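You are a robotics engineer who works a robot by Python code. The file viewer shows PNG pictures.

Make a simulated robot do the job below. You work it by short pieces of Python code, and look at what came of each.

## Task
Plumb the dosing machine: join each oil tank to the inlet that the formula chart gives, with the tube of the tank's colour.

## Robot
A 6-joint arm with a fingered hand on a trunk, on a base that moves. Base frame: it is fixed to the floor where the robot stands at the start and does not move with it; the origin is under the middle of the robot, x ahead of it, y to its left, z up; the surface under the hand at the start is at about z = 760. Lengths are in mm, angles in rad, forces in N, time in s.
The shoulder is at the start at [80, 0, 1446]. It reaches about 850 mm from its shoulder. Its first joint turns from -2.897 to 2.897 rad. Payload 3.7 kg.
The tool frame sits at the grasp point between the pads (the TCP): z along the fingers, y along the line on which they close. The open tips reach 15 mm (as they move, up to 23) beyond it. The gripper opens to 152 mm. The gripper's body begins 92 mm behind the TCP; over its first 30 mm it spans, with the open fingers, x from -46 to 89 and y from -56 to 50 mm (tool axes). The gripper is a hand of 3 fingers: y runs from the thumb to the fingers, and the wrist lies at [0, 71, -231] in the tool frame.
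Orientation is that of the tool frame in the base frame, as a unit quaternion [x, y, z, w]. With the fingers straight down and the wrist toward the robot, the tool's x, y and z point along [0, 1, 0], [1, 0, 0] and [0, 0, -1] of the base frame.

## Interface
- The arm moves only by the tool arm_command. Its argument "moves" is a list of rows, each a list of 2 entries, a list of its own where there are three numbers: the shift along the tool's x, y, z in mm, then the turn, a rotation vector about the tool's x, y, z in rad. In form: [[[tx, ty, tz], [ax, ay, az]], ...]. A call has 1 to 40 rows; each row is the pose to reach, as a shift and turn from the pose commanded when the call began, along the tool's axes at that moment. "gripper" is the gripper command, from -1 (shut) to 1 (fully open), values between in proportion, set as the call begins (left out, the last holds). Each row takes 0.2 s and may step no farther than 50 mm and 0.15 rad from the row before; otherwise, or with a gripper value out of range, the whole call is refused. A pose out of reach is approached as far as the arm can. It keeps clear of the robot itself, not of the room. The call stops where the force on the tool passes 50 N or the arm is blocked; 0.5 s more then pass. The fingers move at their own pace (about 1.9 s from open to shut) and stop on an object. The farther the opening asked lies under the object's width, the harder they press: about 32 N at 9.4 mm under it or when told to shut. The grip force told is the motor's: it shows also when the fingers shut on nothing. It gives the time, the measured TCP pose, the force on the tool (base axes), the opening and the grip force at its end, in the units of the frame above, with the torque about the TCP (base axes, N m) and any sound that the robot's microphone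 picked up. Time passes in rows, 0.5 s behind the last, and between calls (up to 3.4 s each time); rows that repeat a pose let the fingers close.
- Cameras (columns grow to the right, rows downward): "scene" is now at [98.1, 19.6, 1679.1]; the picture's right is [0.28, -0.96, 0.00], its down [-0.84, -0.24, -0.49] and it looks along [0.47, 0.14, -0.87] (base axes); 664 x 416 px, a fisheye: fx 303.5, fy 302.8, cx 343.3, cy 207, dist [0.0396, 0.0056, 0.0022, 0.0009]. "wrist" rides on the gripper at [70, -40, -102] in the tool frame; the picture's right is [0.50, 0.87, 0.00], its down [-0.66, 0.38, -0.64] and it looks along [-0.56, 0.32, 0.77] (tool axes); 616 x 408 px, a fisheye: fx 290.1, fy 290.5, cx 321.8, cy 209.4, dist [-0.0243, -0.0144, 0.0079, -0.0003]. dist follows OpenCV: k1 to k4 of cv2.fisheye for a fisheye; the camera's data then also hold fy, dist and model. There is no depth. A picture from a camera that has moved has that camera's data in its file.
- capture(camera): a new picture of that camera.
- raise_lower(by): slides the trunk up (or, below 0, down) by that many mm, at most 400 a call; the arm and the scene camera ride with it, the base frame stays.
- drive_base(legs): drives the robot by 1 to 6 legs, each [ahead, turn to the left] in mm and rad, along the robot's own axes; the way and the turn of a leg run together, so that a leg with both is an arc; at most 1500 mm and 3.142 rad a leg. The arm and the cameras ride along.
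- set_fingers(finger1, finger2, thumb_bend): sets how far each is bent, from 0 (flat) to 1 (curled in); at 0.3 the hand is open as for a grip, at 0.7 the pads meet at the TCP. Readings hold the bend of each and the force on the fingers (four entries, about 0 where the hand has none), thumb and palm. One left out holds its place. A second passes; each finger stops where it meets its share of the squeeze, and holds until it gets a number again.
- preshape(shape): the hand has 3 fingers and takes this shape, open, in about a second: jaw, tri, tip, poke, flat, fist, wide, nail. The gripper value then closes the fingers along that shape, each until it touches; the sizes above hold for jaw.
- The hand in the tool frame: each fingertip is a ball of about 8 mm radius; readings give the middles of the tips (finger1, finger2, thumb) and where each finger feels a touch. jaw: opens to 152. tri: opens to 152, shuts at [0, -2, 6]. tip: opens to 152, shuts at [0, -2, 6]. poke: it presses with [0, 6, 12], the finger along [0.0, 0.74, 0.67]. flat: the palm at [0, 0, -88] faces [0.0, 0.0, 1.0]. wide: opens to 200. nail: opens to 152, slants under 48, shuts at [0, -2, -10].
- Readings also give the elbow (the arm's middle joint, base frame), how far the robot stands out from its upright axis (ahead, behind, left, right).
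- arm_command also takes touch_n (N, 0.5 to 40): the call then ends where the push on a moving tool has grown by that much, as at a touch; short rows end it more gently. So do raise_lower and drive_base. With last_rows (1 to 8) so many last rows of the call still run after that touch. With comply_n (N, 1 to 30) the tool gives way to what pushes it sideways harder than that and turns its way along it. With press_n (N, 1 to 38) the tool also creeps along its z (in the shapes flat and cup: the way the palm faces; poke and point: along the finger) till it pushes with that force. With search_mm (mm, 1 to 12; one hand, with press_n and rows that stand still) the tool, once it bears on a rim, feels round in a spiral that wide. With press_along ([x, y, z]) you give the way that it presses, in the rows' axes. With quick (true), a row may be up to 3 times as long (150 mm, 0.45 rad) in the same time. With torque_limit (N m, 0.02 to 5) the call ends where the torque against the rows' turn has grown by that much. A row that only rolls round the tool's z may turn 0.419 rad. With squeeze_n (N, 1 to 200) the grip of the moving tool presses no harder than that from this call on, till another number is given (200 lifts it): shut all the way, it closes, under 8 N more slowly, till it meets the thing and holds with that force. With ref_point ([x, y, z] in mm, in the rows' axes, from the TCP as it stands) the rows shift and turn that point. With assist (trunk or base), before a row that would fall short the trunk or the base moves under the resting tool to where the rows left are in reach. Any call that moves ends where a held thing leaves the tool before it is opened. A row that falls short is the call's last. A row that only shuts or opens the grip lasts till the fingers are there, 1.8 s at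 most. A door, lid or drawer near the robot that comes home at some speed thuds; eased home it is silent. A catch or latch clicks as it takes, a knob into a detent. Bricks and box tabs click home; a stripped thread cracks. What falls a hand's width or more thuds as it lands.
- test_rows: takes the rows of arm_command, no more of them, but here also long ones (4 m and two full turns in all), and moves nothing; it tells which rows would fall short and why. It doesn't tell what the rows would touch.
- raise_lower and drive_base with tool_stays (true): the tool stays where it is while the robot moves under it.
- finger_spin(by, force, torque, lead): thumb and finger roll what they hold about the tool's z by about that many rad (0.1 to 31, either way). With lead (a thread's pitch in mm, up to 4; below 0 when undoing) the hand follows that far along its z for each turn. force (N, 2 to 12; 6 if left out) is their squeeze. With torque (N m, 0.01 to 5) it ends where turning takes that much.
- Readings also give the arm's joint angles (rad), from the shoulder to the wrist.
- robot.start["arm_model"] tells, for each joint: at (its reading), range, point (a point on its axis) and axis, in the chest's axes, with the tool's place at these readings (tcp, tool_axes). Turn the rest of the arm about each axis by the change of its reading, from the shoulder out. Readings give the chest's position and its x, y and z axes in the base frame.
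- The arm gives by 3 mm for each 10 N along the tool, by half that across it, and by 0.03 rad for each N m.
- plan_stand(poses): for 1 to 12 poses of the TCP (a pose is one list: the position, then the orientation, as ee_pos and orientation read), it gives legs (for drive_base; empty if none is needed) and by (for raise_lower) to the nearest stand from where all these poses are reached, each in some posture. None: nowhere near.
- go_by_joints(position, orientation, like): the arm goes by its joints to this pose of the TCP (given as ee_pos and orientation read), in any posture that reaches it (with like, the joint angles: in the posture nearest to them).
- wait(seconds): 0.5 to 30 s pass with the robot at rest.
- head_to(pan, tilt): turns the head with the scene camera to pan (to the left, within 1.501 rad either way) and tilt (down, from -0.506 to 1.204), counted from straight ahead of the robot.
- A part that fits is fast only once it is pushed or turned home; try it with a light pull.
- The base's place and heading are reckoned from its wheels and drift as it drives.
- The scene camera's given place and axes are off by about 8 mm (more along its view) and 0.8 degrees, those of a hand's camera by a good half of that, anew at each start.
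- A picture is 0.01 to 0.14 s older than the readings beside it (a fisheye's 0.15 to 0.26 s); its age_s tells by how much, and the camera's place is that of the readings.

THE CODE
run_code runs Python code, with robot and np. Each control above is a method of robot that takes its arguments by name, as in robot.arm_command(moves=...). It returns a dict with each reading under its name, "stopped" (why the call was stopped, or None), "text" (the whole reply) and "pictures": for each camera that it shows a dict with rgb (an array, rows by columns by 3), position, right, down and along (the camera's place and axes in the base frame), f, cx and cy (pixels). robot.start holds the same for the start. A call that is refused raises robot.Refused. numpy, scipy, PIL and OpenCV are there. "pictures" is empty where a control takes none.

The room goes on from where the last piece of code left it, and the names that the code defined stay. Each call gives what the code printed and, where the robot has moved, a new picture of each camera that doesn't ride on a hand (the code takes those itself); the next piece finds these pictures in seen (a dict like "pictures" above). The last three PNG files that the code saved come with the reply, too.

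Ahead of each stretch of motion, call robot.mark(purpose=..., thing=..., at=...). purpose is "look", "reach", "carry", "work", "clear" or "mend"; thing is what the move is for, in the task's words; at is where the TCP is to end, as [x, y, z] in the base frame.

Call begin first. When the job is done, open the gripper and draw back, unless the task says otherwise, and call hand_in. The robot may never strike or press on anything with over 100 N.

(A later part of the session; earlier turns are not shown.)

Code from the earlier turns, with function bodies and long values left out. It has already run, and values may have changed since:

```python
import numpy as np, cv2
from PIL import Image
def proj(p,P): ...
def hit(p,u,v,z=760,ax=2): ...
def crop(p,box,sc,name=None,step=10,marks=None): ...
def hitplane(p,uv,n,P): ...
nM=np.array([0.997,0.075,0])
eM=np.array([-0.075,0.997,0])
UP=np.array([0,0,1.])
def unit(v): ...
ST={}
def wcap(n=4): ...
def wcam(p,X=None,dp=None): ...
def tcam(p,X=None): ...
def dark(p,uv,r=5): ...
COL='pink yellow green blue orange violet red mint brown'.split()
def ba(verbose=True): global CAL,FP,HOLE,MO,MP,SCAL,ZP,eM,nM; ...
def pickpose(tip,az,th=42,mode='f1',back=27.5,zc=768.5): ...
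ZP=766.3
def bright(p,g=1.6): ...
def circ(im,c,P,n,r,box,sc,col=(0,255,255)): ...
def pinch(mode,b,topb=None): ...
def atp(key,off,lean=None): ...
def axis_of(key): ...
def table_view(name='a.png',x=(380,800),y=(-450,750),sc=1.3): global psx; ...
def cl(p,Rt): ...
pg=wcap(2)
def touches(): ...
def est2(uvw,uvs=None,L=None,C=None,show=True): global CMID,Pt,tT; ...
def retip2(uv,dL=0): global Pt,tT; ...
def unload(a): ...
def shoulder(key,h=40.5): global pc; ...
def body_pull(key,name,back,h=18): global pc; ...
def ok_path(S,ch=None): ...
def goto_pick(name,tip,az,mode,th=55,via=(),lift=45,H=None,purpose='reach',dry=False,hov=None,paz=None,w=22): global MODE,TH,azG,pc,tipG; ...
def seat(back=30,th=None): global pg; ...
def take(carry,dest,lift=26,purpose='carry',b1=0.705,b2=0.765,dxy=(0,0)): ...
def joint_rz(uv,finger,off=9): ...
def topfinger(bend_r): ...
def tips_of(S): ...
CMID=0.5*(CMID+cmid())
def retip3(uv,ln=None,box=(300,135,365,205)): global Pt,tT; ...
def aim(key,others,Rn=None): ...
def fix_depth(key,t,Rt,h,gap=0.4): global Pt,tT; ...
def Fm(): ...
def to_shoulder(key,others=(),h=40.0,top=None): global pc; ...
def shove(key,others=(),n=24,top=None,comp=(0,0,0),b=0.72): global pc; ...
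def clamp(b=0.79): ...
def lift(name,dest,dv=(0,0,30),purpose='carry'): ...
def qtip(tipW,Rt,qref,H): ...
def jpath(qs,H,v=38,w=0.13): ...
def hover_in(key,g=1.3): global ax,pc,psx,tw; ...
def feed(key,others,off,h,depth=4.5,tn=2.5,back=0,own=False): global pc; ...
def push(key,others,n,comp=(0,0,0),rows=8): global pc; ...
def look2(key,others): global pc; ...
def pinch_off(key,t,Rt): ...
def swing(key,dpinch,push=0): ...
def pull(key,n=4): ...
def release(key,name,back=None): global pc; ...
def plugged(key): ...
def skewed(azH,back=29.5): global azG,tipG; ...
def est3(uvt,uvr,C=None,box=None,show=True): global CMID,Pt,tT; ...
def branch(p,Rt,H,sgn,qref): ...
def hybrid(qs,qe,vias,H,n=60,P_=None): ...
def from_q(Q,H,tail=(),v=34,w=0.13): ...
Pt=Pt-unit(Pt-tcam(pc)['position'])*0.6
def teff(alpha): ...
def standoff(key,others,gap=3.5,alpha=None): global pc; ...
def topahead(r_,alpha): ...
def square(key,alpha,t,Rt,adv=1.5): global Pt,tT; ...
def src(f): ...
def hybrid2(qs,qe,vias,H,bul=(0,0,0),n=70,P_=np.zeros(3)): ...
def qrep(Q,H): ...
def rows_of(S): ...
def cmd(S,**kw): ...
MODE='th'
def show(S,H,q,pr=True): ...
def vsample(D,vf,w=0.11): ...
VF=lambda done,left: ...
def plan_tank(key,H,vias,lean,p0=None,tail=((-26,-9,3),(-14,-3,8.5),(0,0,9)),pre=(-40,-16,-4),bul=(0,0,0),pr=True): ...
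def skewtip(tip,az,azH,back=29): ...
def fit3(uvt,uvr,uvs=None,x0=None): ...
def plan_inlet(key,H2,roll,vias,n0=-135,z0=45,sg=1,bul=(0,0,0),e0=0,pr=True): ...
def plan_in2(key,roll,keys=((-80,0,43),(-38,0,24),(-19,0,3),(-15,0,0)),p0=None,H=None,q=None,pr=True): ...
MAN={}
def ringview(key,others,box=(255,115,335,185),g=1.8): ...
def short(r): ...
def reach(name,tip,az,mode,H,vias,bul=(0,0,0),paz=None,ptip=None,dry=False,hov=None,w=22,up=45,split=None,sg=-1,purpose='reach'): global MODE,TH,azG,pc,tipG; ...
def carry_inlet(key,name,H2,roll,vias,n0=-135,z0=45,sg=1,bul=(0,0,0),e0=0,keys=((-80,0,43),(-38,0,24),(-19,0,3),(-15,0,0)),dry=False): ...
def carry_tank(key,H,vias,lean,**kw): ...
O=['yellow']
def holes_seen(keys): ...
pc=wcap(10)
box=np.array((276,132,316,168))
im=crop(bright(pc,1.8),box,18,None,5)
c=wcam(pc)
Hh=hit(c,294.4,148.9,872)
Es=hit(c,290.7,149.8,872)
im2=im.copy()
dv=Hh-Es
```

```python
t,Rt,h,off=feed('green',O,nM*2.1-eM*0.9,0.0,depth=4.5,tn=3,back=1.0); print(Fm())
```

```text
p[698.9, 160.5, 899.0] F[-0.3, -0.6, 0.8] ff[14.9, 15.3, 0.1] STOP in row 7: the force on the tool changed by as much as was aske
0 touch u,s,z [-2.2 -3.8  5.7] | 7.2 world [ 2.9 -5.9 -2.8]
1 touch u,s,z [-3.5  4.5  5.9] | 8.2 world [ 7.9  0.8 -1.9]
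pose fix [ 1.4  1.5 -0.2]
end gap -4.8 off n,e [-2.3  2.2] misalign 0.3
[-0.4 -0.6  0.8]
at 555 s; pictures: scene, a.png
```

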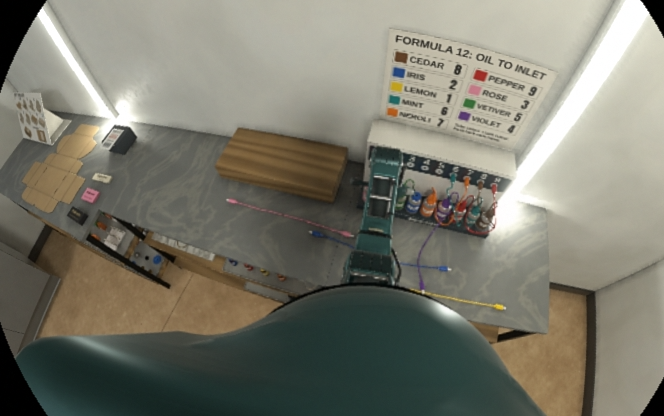

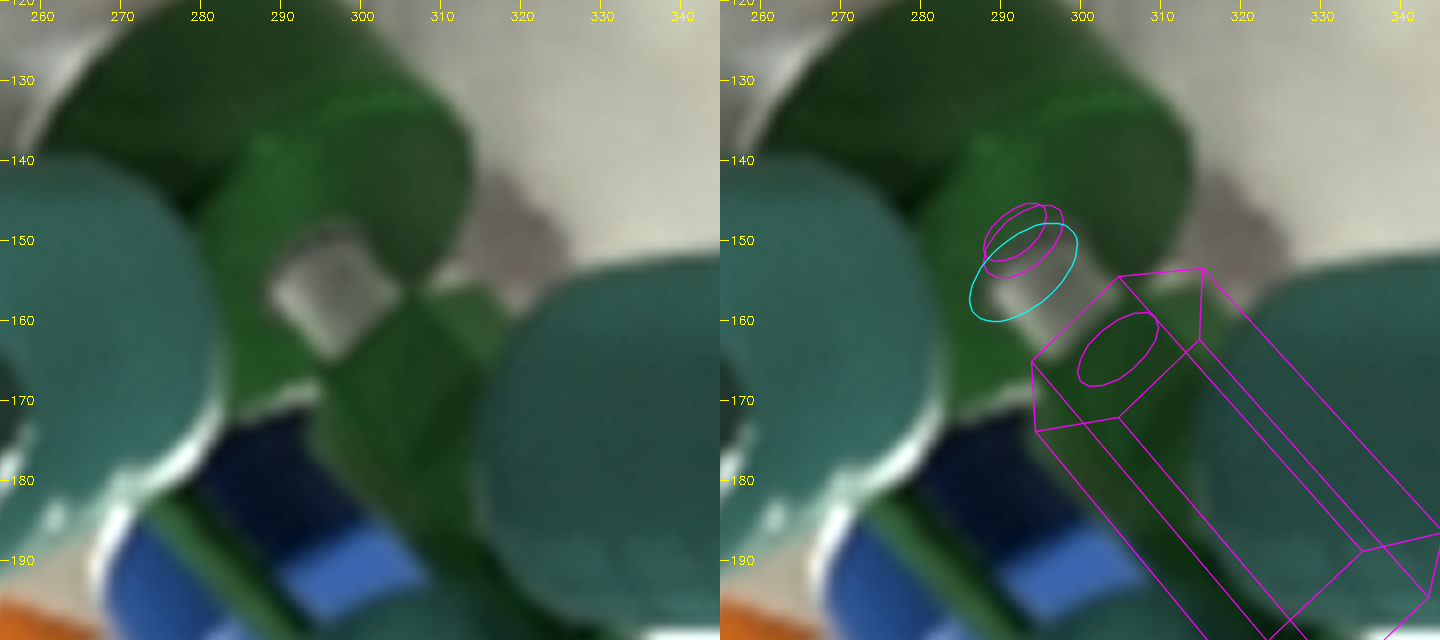

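```python
MAN['green']=(295.0,153.6); t,Rt,h,off=aim('green',['green']); v=pinch_off('green',t,Rt)
MAN['green']=(295.0,153.6); t,Rt,h,off=aim('green',['green',1,2]); v=pinch_off('green',t,Rt)
print(holes_seen([1,2]),proj(wcam(pc),np.array([HOLE[1],HOLE[2]])))
```

```text
pose fix [ 0.6  0.9 -0.8]
end gap -5.4 off n,e [-1.5  2.7] misalign 0.3
pinch centre n,e,z [ 1.1 -2.6 25.7]
pose fix [ 0.9  0.  -1.1]
end gap -5.7 off n,e [-1.7  3.6] misalign 0.3
pinch centre n,e,z [ 1.3 -3.5 25.4]
{1: (np.float64(533.4960461905359), np.float64(63.964603991464784)), 2: (np.float64(486.6436637390213), np.float64(141.07603513174408))} [[531.778  62.461]
 [485.699 139.046]]
at 555 s; pictures: none, as the robot has not moved
```

```python
swing('green',(-nM*0.9+eM*2.5)*21/25.5,push=1.0); print(Fm()); touches()
O=[1,2]
r=push('green',O,9,comp=-nM*1.1+eM*0.4)
```

```text
{'caps': (16.4, 10), 'tanks': (23.9, 10), 'body': (44.8, 0)} 0.4056125545800131
p[697.4, 163.2, 897.8] F[0.6, 0.2, 0.7] ff[15.2, 15.0, 0.0]
[0.6 0.1 0.7]
0 touch u,s,z [-3.2 -4.1  4.9] | 7.1 world [ 3.  -6.4 -0.8]
1 touch u,s,z [-3.3  4.1  6.1] | 8.1 world [ 7.8  0.2 -1.9]
p[697.8, 163.1, 893.5] F[0.6, -0.3, 7.6] ff[13.7, 13.6, 0.1]
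0 touch u,s,z [-2.  -3.9  4.4] | 6.2 world [ 2.1 -5.7 -1.4]
1 touch u,s,z [-1.5  4.5  5.1] | 7.0 world [ 6.3  1.5 -2.5]
moved n,e,z [ 0.4 -0.1 -4.3] F [ 0.6 -0.4  7.6]
pose fix [-0.5  1.  -0. ]
end gap -9.5 off n,e [-0.1  2.8] misalign 6.0
at 558 s; pictures: scene, a.png
```

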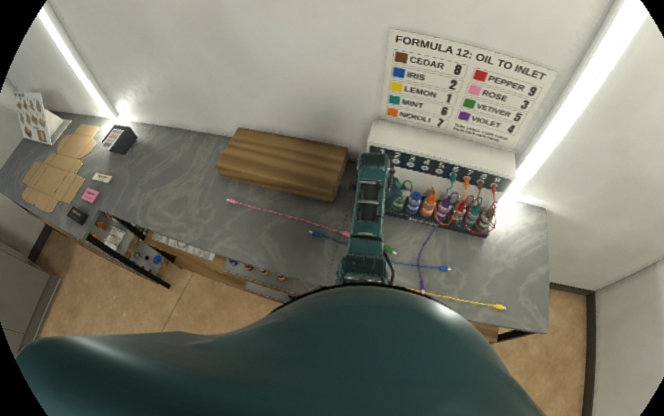

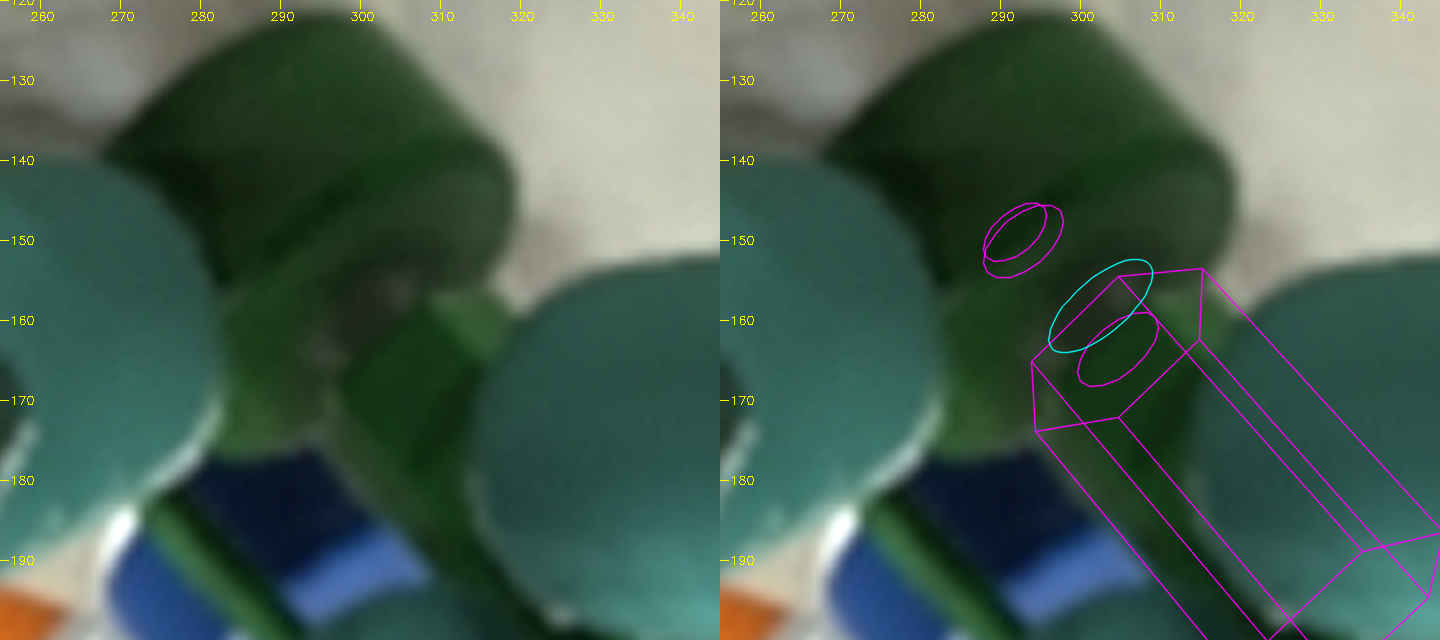

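```python
pinch(MODE,0.83)
r=push('green',O,17,comp=-nM*1.4+eM*0.3)
```

```text
p[697.8, 163.1, 893.0] F[-0.3, -0.1, 6.9] ff[14.6, 14.2, 0.0]
p[697.7, 162.9, 885.4] F[1.3, -1.3, 14.4] ff[15.7, 16.6, 0.0] HEARD snap
0 touch u,s,z [-3.7 -4.5  5.8] | 8.2 world [ 3.7 -7.3 -1. ]
1 touch u,s,z [-3.6  5.6  5.7] | 8.8 world [ 8.5  1.6 -1.3]
moved n,e,z [-0.1 -0.2 -7.6] F [ 1.2 -1.4 14.4]
pose fix [-0.2  1.5 -0.1]
end gap -17.1 off n,e [-0.7  2.9] misalign 6.5
at 561 s; pictures: scene, a.png
```

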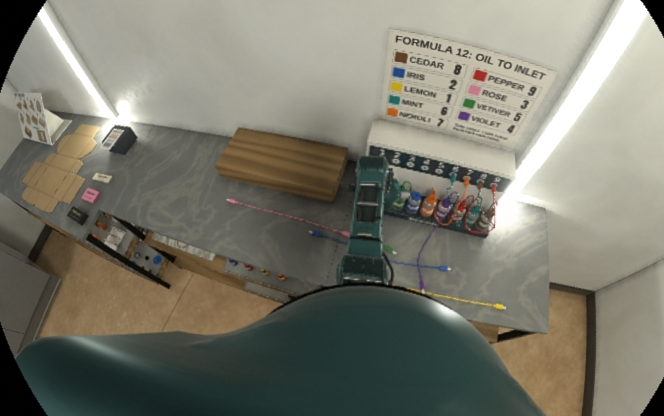

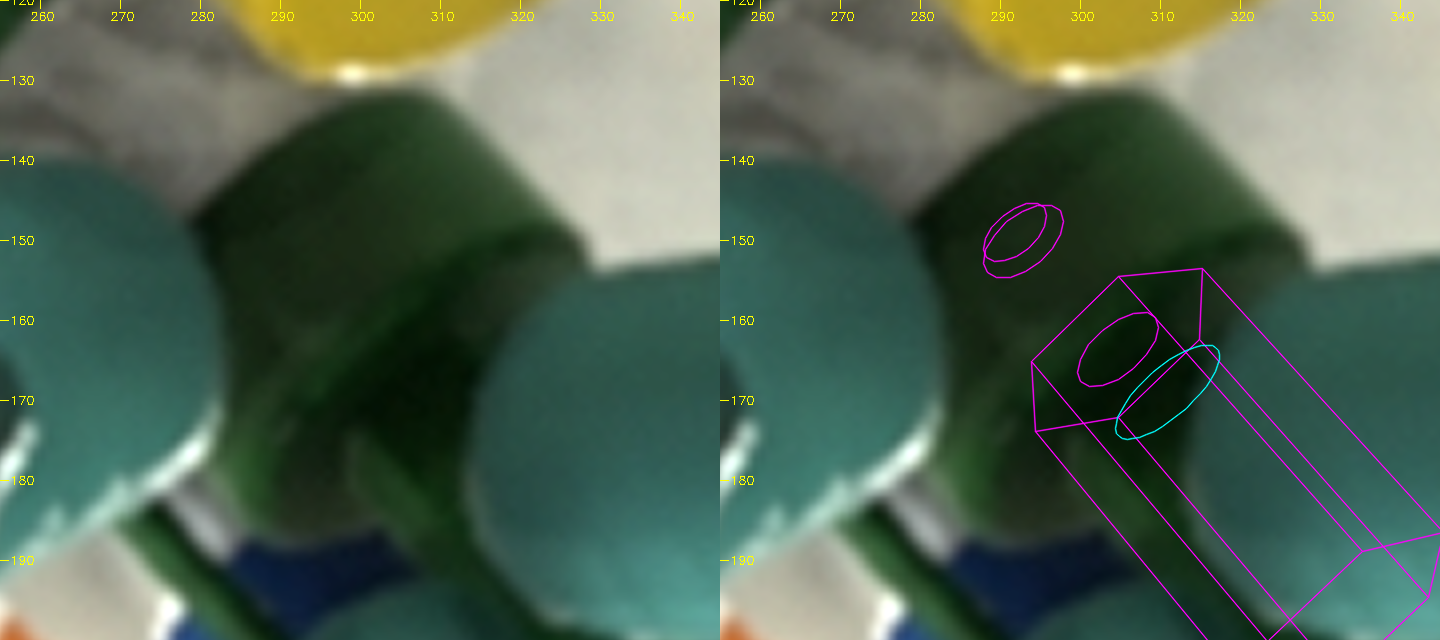

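```python
ok=pull('green')
if ok:
    release('green','green tube',back=-nM*50+eM*25+UP*52)
    Image.fromarray(cv2.resize(bright(pc,1.3)['rgb'],None,fx=1.8,fy=1.8,interpolation=cv2.INTER_CUBIC)).save('b.png')
```

```text
p[697.0, 162.2, 887.6] F[0.6, -0.3, -5.3] ff[15.3, 15.0, 0.0]
pull moved 2.2 F along 5.3
p[699.0, 162.3, 889.2] F[-0.1, -0.4, 0.3] ff[0.0, 0.0, 0.1]
rows 5 margin 0.15 clear 19.7 dq 0.11 q end [-0.228  0.319  0.     1.595 -0.122 -1.857  0.77 ]
p[643.5, 182.3, 939.5] F[0.6, 0.3, -0.7] ff[0.0, 0.0, 0.0]
at 565 s; pictures: scene, a.png, b.png
```

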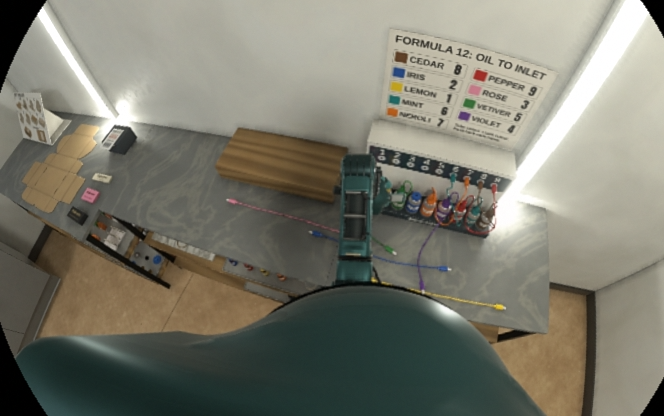

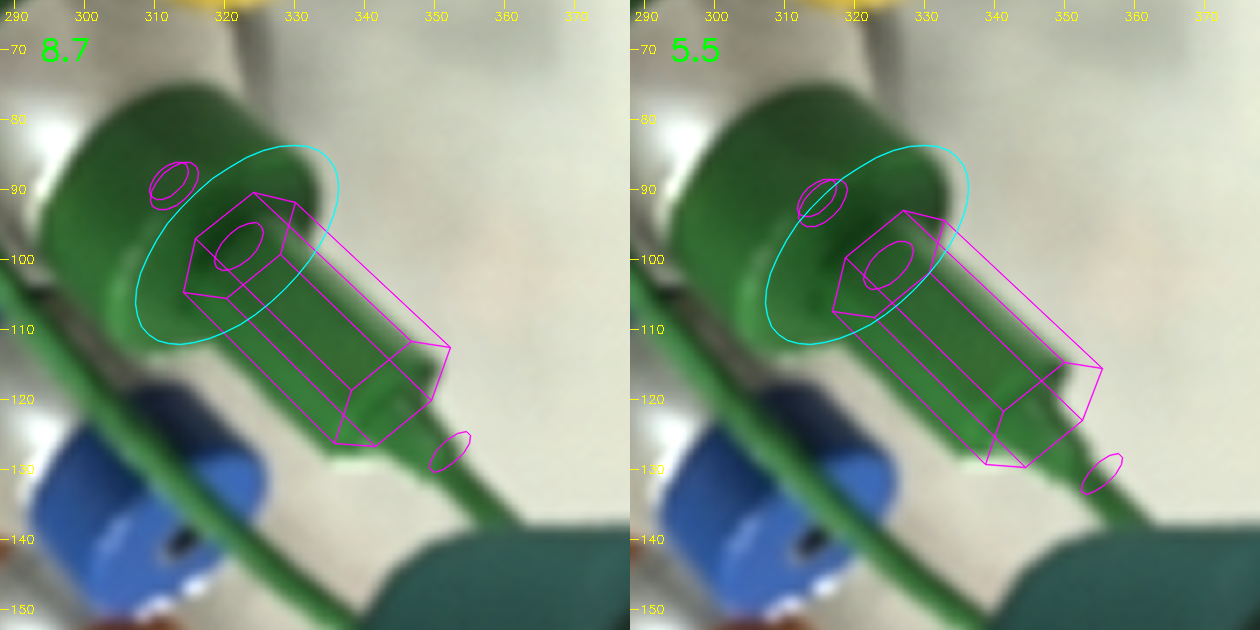

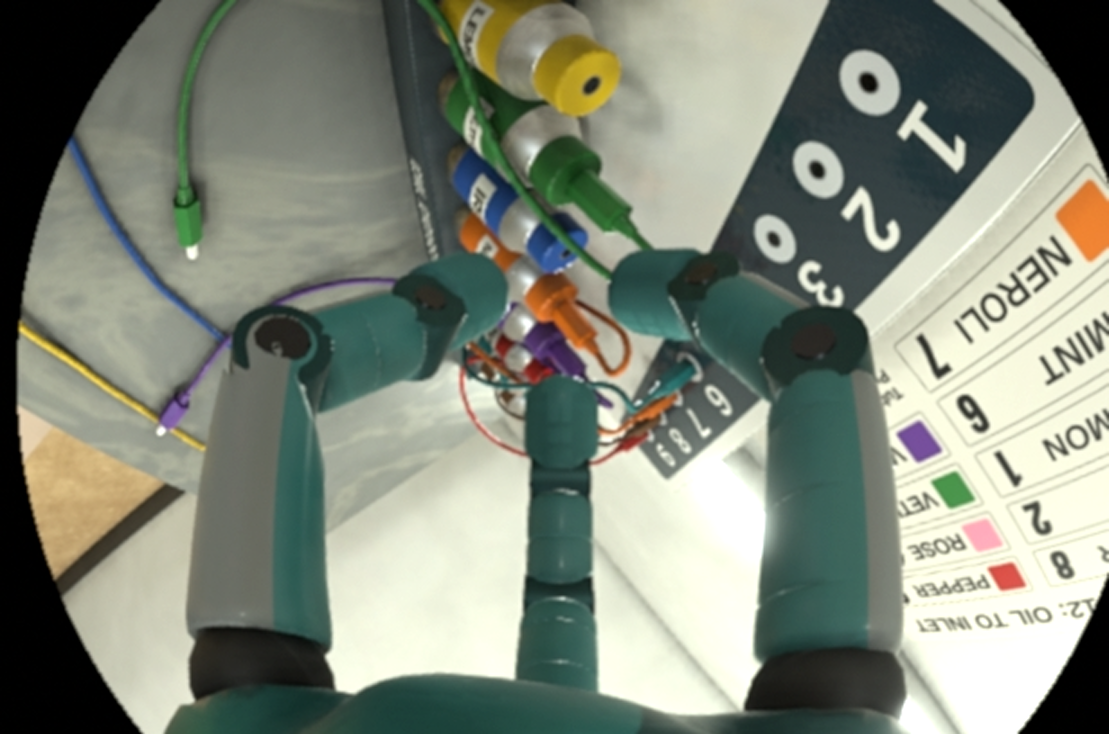

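```python
c=wcam(pc); print('green R',hit(c,192/1.8,254/1.8,ZP),hit(c,185/1.8,188/1.8,ZP))
tipB=np.array([531.5,391,ZP]); azB=94
pk,Rh=pickpose(tipB,azB,55,'th',30,769.8)
for Ht in (1280,1300,1320,1340): print(Ht,branch(pk,Rh,Ht,-1,None))
reach('blue tube',tipB,azB,'th',1320,[(590,270,925)])
table_view('b.png',x=(380,760),y=(-330,750),sc=1.45)
```

```text
green R [553.344 113.714 766.454] [565.808 152.657 766.454]
1280 [ 0.07   0.337  0.     0.922  1.632 -1.666  1.266]
1300 [ 0.07   0.387  0.     0.752  1.62  -1.673  1.145]
1320 [ 0.07   0.482  0.     0.483  1.602 -1.68   0.97 ]
1340 None
turn,margin,clear (np.float64(2.15), np.float64(0.15), np.float64(65.0)) pick {'table': (7.5, 0), 'tanks': (60.7, 39), 'caps': (66.2, 39)} drop 88
rows 19 margin 0.16 clear 70.6 dq 0.15 q end [ 0.098  0.47   0.     0.599  1.6   -1.701  1.075]
p[549.1, 351.6, 888.0] F[-0.6, -0.6, -0.3] ff[0.0, 0.0, 0.0]
p[550.6, 352.2, 801.9] F[0.3, 0.1, 0.0] ff[0.0, 0.0, 0.0]
plug [531.  390.8 766.5] az 93.5 moved [-0.5 -0.2]
at 571 s; pictures: scene, a.png, b.png
```

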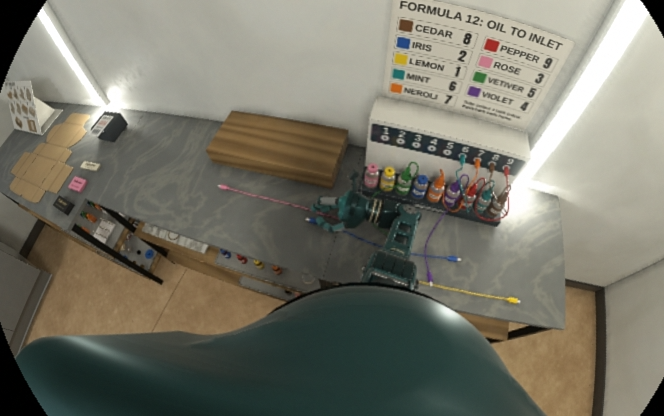

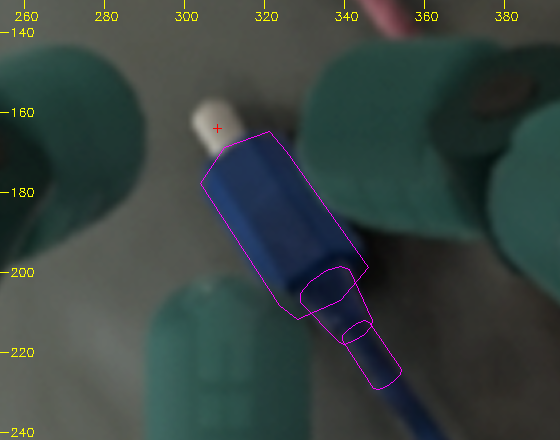

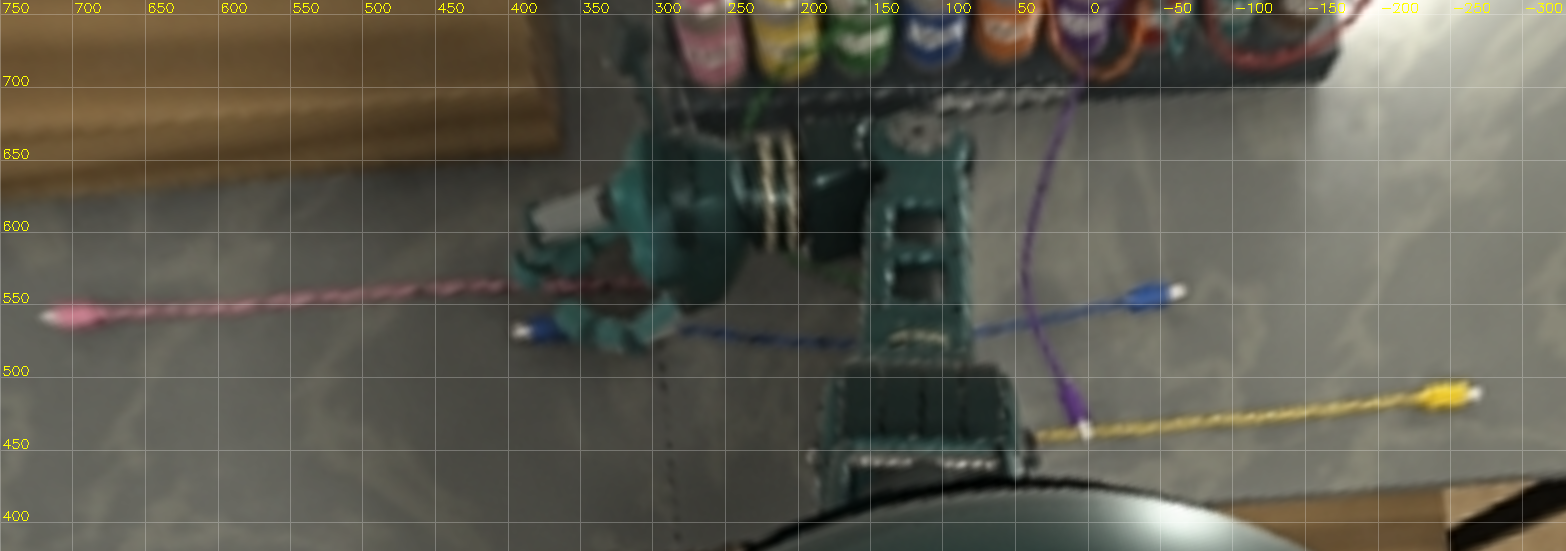

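```python
W=seat(back=29.3)
Image.fromarray(crop(bright(pg,1.6),(240,110,400,250),5)).save('a.png')
```

```text
p[532.0, 362.0, 782.1] F[0.1, -0.5, 1.5] ff[0.0, 0.1, 0.0]
down err [-0.8 -0.9  0.2]
no touch
tipsW [[548.9, 363.1, 769.8], [515.3, 360.0, 769.8]] dist 33.7
in plug frame [[28.7, -16.1, 3.4], [29.7, 17.6, 3.3]]
at 574 s; pictures: scene, a.png
```

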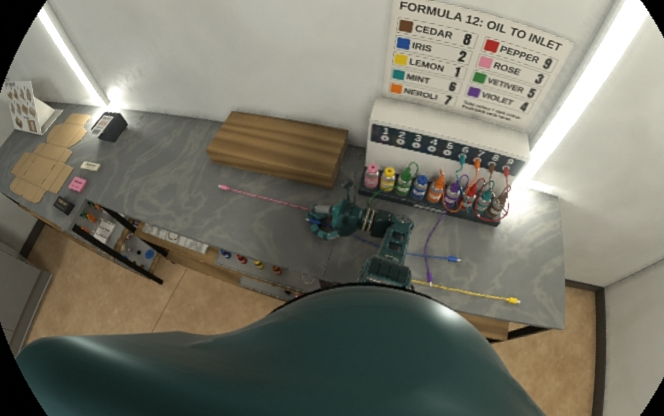

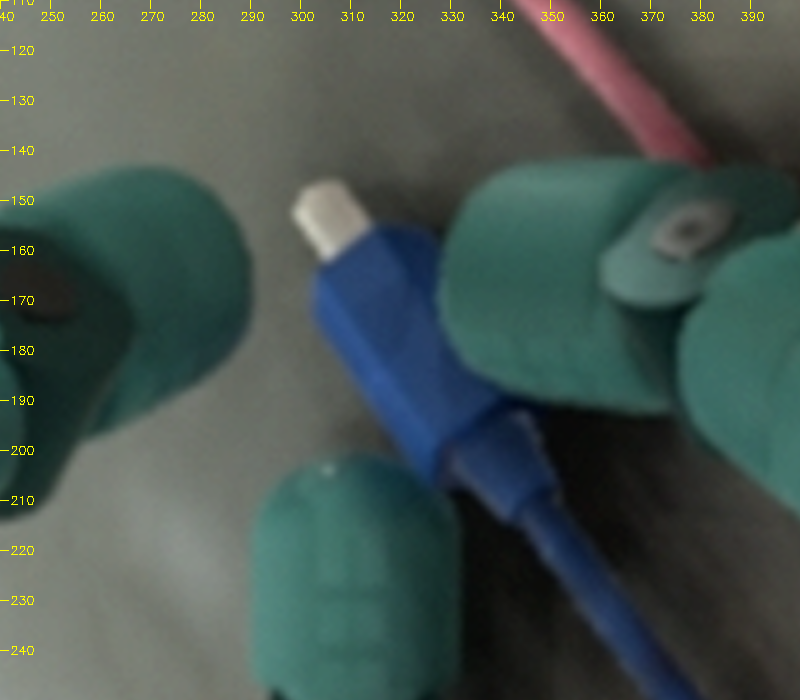

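```python
def grip_ok():
    ff=ST['r']['finger forces']; tt=ST['r'].get('touch'); return tt and tt[0] is not None and tt[1] is not None and min(ff[0],ff[1])>11.5 and abs(ff[0]-ff[1])<1.5 and 19.5<np.linalg.norm(ST['tips'][0]-ST['tips'][1])<26
clamp()
if grip_ok():
    lift('blue tube',HOLE['blue']+[0,0,30],dv=(-6,-12,32))
    box=np.array((280,138,360,222)); crop(bright(pc,1.8),box,11,'b.png',5)
```

```text
p[531.8, 361.9, 781.9] F[-0.7, 0.0, 0.6] ff[13.4, 13.5, 0.0]
0 touch u,s,z [-3.  -4.7  5.8] | 8.0 world [-4.9  2.7 -5.8]
1 touch u,s,z [-2.2  4.4  4.4] | 6.6 world [ 4.2  2.6 -4.3]
tipsW [[543.1, 362.0, 774.1], [522.1, 361.8, 773.2]] dist 20.9
[[11.2, 6.3, 3.8], [-9.7, 6.5, 5.2], [0.1, -22.8, 5.6]] [0.69, 0.69, 0.62]
p[526.7, 349.8, 813.8] F[0.3, 0.2, -0.8] ff[13.3, 13.2, 0.0]
0 touch u,s,z [-2.5 -5.5  6.5] | 8.9 world [-5.7  3.5 -5.8]
1 touch u,s,z [-2.2  3.7  5.5] | 7.0 world [ 3.5  3.4 -5. ]
[[11.2, 6.3, 3.8], [-9.7, 6.5, 5.2], [0.1, -22.8, 5.6]]
at 577 s; pictures: scene, a.png, b.png
```

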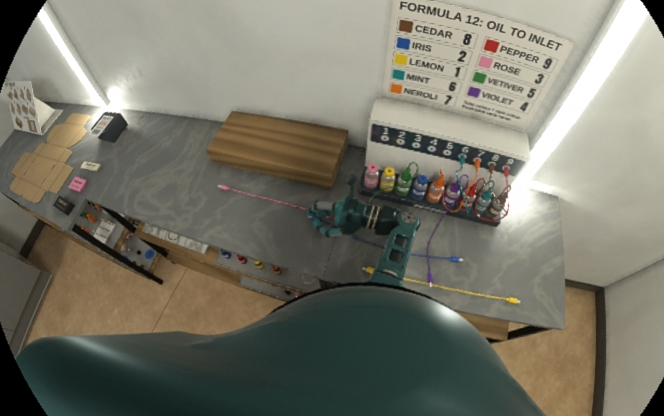

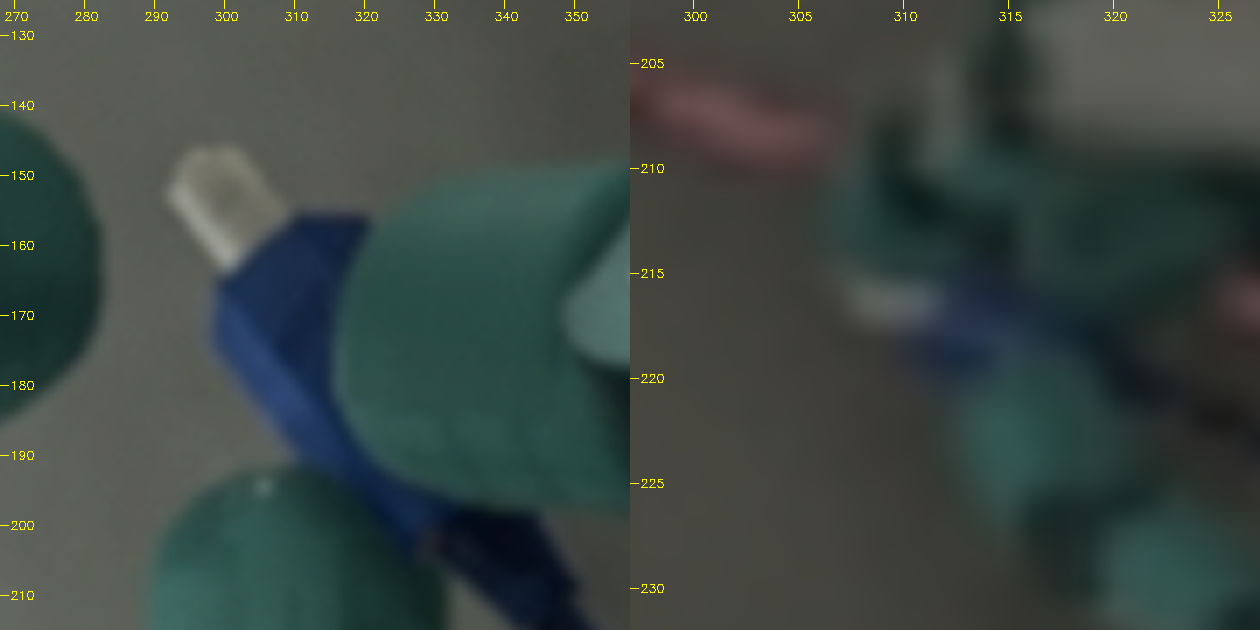

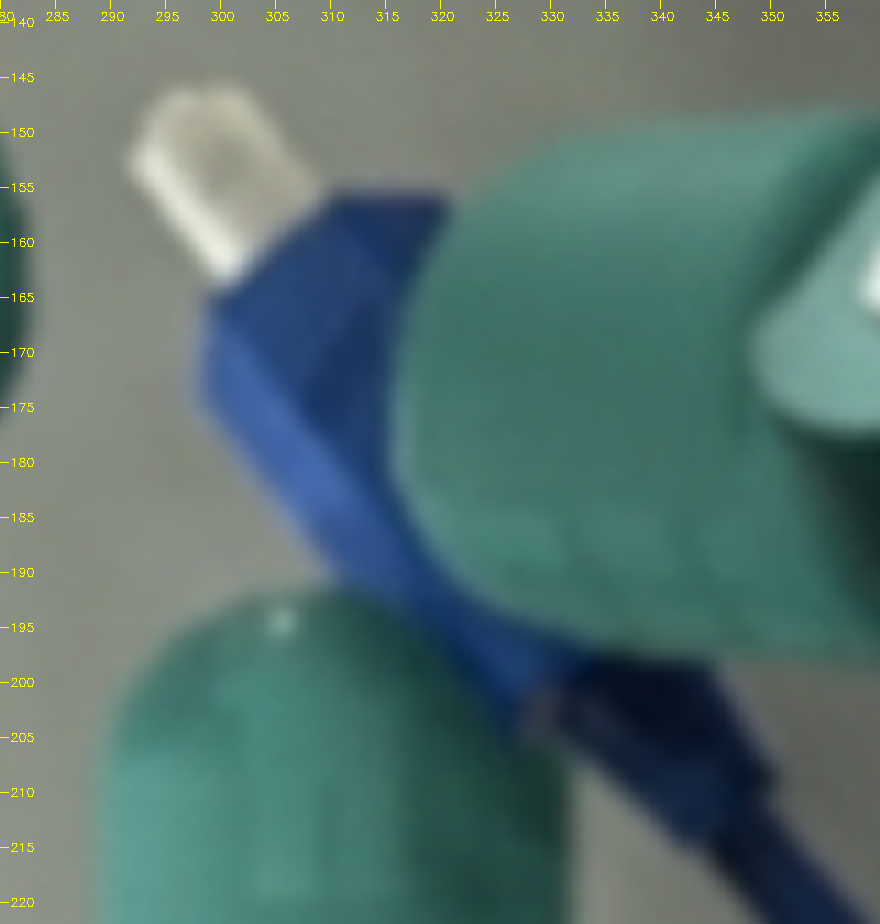

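```python
est2((299.2,152.6),(308.5,216.4),show=False)
est3((299.2,152.6),(346.8,212.5))
for lean in (145,155,165,175):
    p,Rt=atp('blue',(0,0,-8.7),lean); print(lean,cl(p,Rt))
LEAN=158
VB=[(515,270,885),(535,160,880),(595,95,872),(640,84,868)]
S=plan_tank('blue',1410,VB,LEAN)
```

```text
L plane 155.1 L tri 154.1 res [ 0.   0.1 -0.  -0. ] | tip [ 7.3  0.2 31.4] C [-8.8 -0.1 10.5] alpha 37.6 side 0.7 ahead 26.4
tip [ 7.6  0.8 30. ] C [-8.8 -0.1 10.5] alpha 41.8 side 1.2 ahead 25.5 L 152.9 res [-0.1  0.1 -0.3  0.2  0.7  0.8  0.1]
145 {'p_green': (1.9, 1), 'caps': (13.7, 10), 'tanks': (20.2, 10)}
155 {'p_green': (1.3, 1), 'caps': (18.1, 10), 'p_orange': (18.6, 5)}
165 {'p_green': (1.3, 1), 'p_orange': (13.6, 5), 'caps': (21.5, 10)}
175 {'p_green': (1.5, 1), 'p_orange': (8.9, 5), 'caps': (23.5, 10)}
(np.float64(2.25), np.float64(0.26), np.float64(28.0))
rows 27 margin 0.25 clear 8.9 dq 0.12 q end [ 0.011  0.45   0.     1.289 -0.033 -1.72   0.454]
[524. 375. 893.] 92 -5 | [523. 368. 892.] 92 -4 | [521. 357. 891.] 92 -1 | [519. 344. 890.] 91 3 | [517. 330. 889.] 90 7 | [516. 314. 888.] 89 11 | [515. 298. 887.] 87 15 | [515. 280. 886.] 86 19 | [515. 262. 885.] 84 24 | [517. 242. 884.] 81 29 | [520. 221. 883.] 79 34 | [524. 199. 882.] 77 39 | [529. 178. 881.] 74 44 | [536. 159. 880.] 72 49 | [546. 139. 878.] 70 55 | [562. 119. 876.] 68 60 | [580. 104. 874.] 66 65 | [598.  94. 872.] 65 70 | [618.  87. 869.] 64 75 | [639.  84. 868.] 63 81 | [658.  86. 868.] 62 85 | [675.  90. 868.] 0 90 | [687.  98. 875.] 0 90 | [695. 103. 879.] -102 90 | [703. 107. 881.] -102 90 | [709. 108. 881.] -102 90 | [713. 109. 881.] -102 90 |
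at 577 s; pictures: a.png
```

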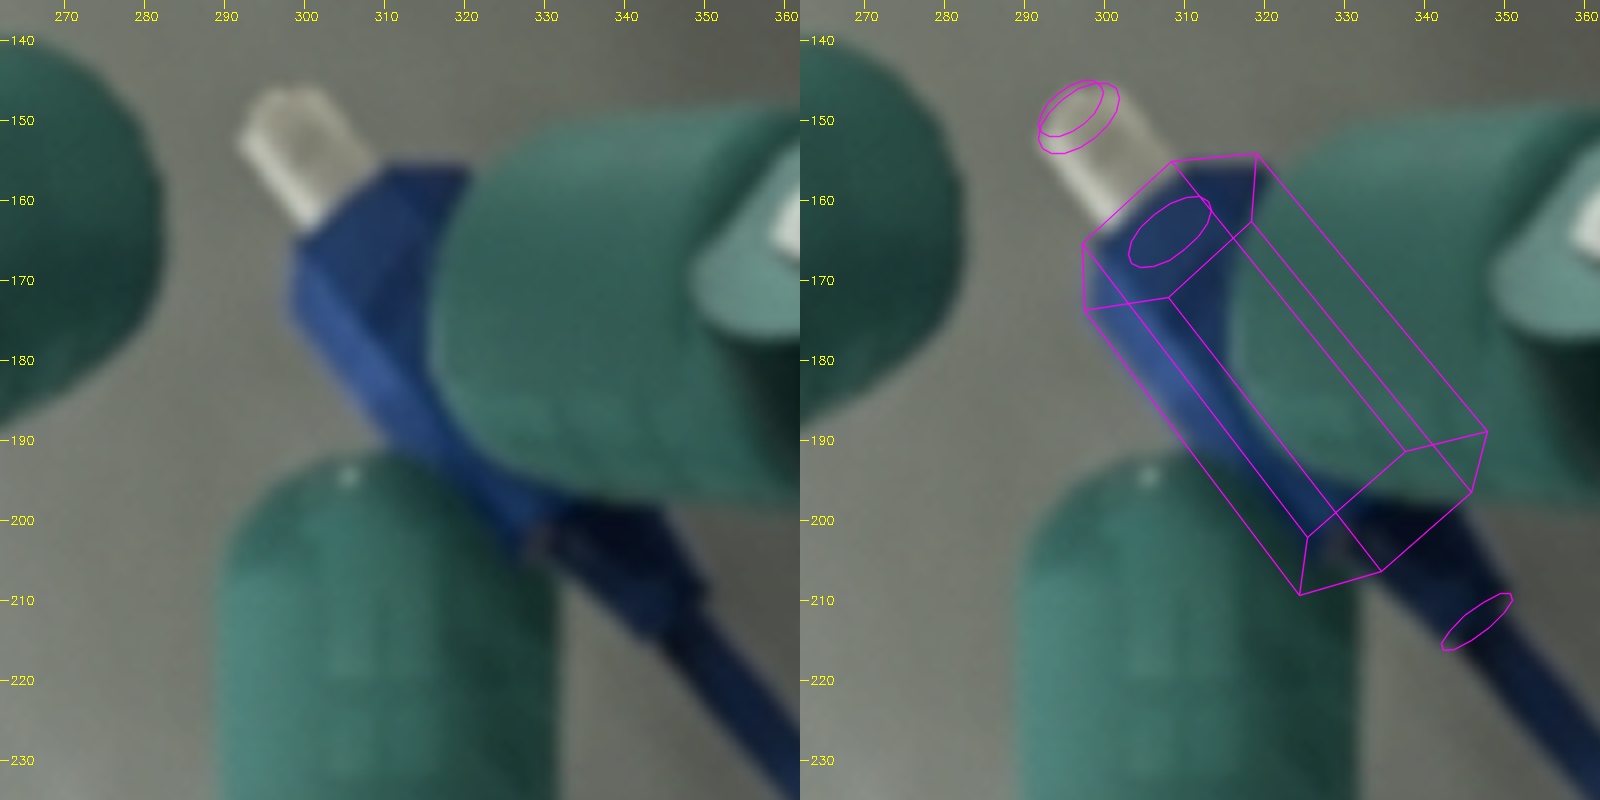

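```python
carry_tank('blue',1410,VB,LEAN)
```

```text
(np.float64(2.25), np.float64(0.26), np.float64(28.0))
rows 27 margin 0.25 clear 8.9 dq 0.12 q end [ 0.011  0.45   0.     1.289 -0.033 -1.72   0.454]
p[526.3, 349.9, 903.6] F[-0.5, 0.0, -0.7] ff[13.2, 13.0, 0.0]
(np.float64(2.25), np.float64(0.26), np.float64(28.0))
rows 27 margin 0.25 clear 8.9 dq 0.12 q end [ 0.01   0.449  0.     1.291 -0.033 -1.721  0.454]
p[701.9, 113.8, 908.8] F[-0.4, 0.2, 0.0] ff[13.8, 14.0, 0.0]
0 touch u,s,z [-2.  -4.8  6.2] | 8.1 world [ 3.3 -6.7 -3.2]
1 touch u,s,z [-2.1  3.7  6.1] | 7.4 world [ 6.6  1.1 -3.2]
tip-hole n,e,z [ 0.8 -0.7 10.4] axis n,e,z [-0.  0. -1.]
at 584 s; pictures: scene, a.png, b.png
```

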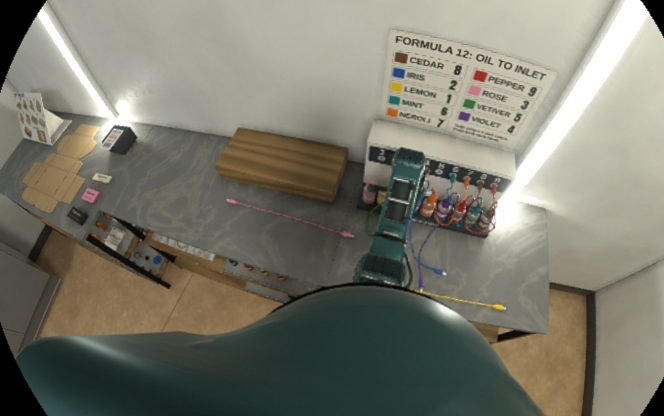

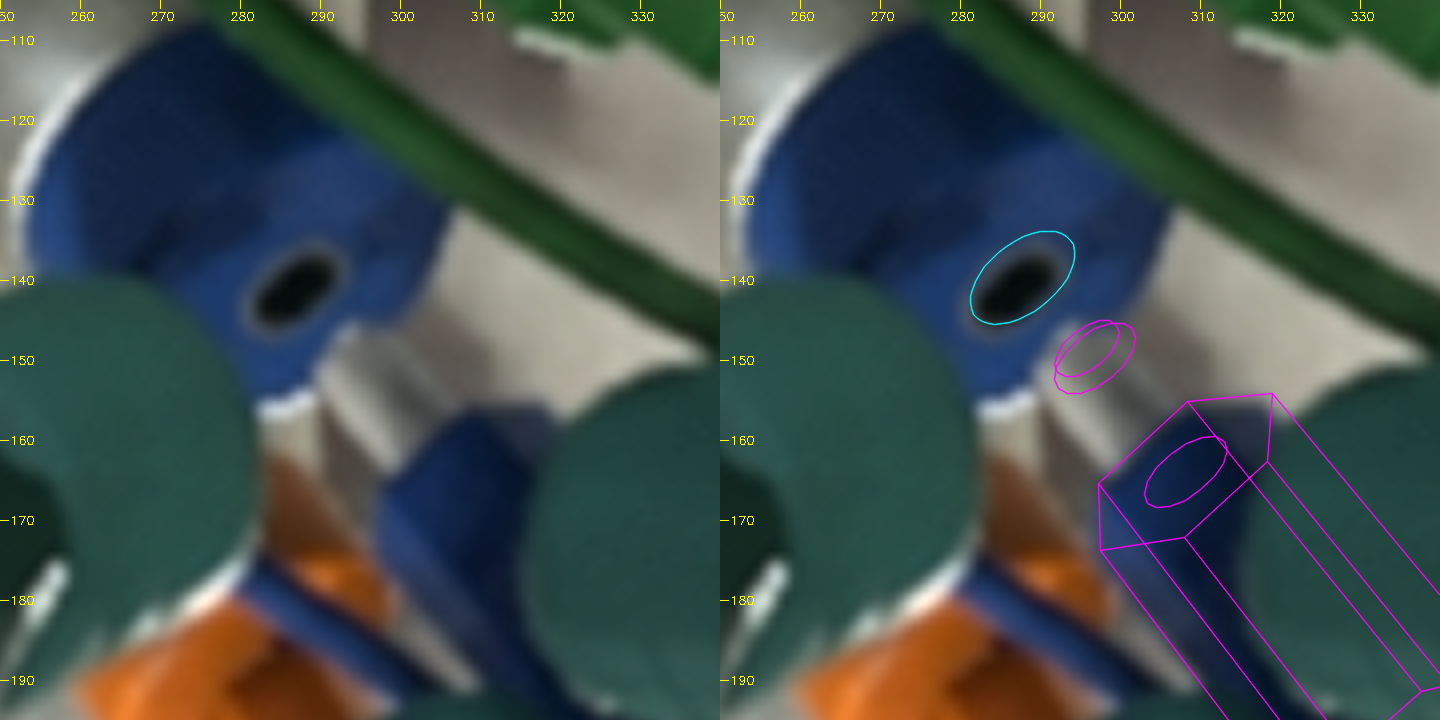

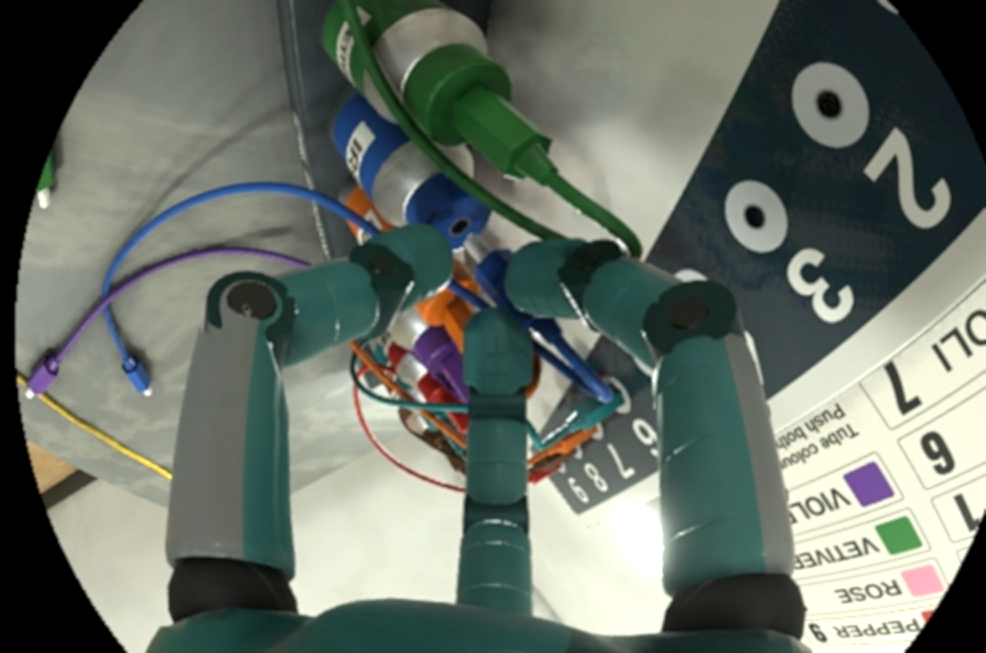

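```python
retip3((297.3,152.7),box=(275,130,335,190))
dd=unit(Pt-tcam(pc)['position']); Pt=Pt-dd*0.7; tT=unit(Pt-CMID)
O=[2,3,'blue']; t,Rt,h,off=aim('blue',O); t,Rt,h,off=aim('blue',['blue']); pinch_off('blue',t,Rt)
robot.mark(purpose='work',thing='blue tube plug into the blue tank',at=(ST['p']-UP*19).round().tolist())
O=[2,3]; t,Rt,h,off=feed('blue',O,off,h); print(Fm())
```

```text
L 151.9 plane 151.9 tip [ 8.6  0.8 29.1] alpha 44.9 side 1.2 ahead 25.5 was 25.5
pose fix [ 0.3  1.2 -0.1]
end gap 7.4 off n,e [ 0.5 -1.8] misalign 4.5
pose fix [ 0.6  0.6 -0.3]
end gap 7.2 off n,e [ 0.2 -1.2] misalign 4.5
pinch centre n,e,z [ 0.8  0.2 35.7]
p[700.7, 113.2, 902.1] F[0.8, -0.2, 0.0] ff[14.9, 15.7, 0.0] STOP in row 11: the force on the tool changed by as much as was ask
0 touch u,s,z [-2.9 -5.1  6. ] | 8.4 world [ 3.7 -7.1 -2.4]
1 touch u,s,z [-2.7  4.1  3.9] | 6.3 world [ 5.8  1.9 -1.2]
pose fix [ 0.7  1.  -0.8]
end gap -1.6 off n,e [ 0.4 -1. ] misalign 4.5
[ 0.8 -0.3  0. ]
at 587 s; pictures: scene, a.png
```

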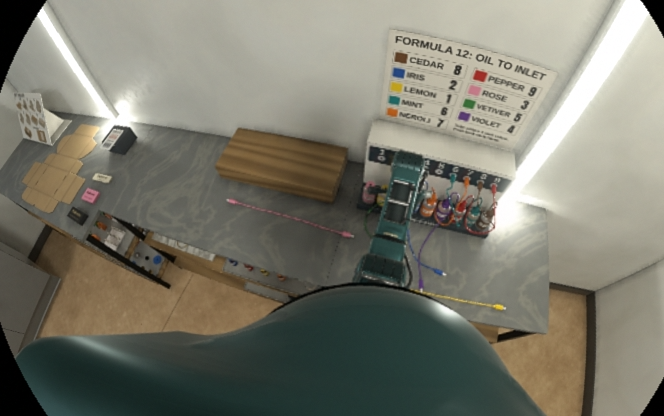

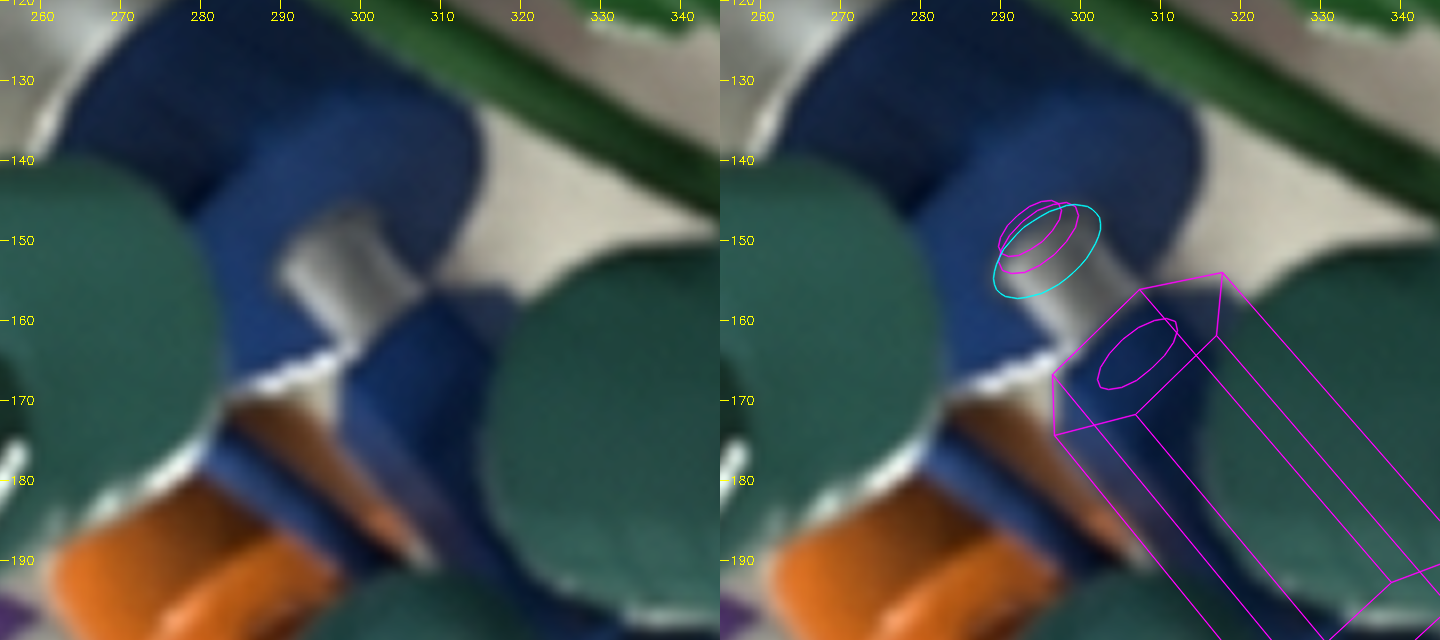

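```python
def zoomhole(Huv,Euv,key,box=(278,130,318,168),g=2.2):
    global pc
    box=np.array(box); im=crop(bright(pc,g),box,18,None,5); a=axis_of(key)
    c=wcam(pc); Hh=hitplane(c,Huv,a,HOLE[key]); Es=hitplane(c,Euv,a,HOLE[key]); im2=im.copy()
    for r_ in ((4.1,12.4) if key in COL else (4.1,11)): circ(im2,c,Hh,a,r_,box,18)
    circ(im2,c,Es,a,2.5,box,18); circ(im2,c,Es-a*0.9,a,3.2,box,18)
    Image.fromarray(np.hstack([im,im2])).save('a.png'); dv=Hh-Es; print('hole-end n,e,z',np.round([dv@nM,dv@eM,dv[2]],2)); return dv
pc=wcap(12); dv=zoomhole((296.1,151.4),(293.8,149.2),'blue')
```

```text
hole-end n,e,z [ 1.66 -2.63  0.  ]
at 587 s; pictures: a.png
```

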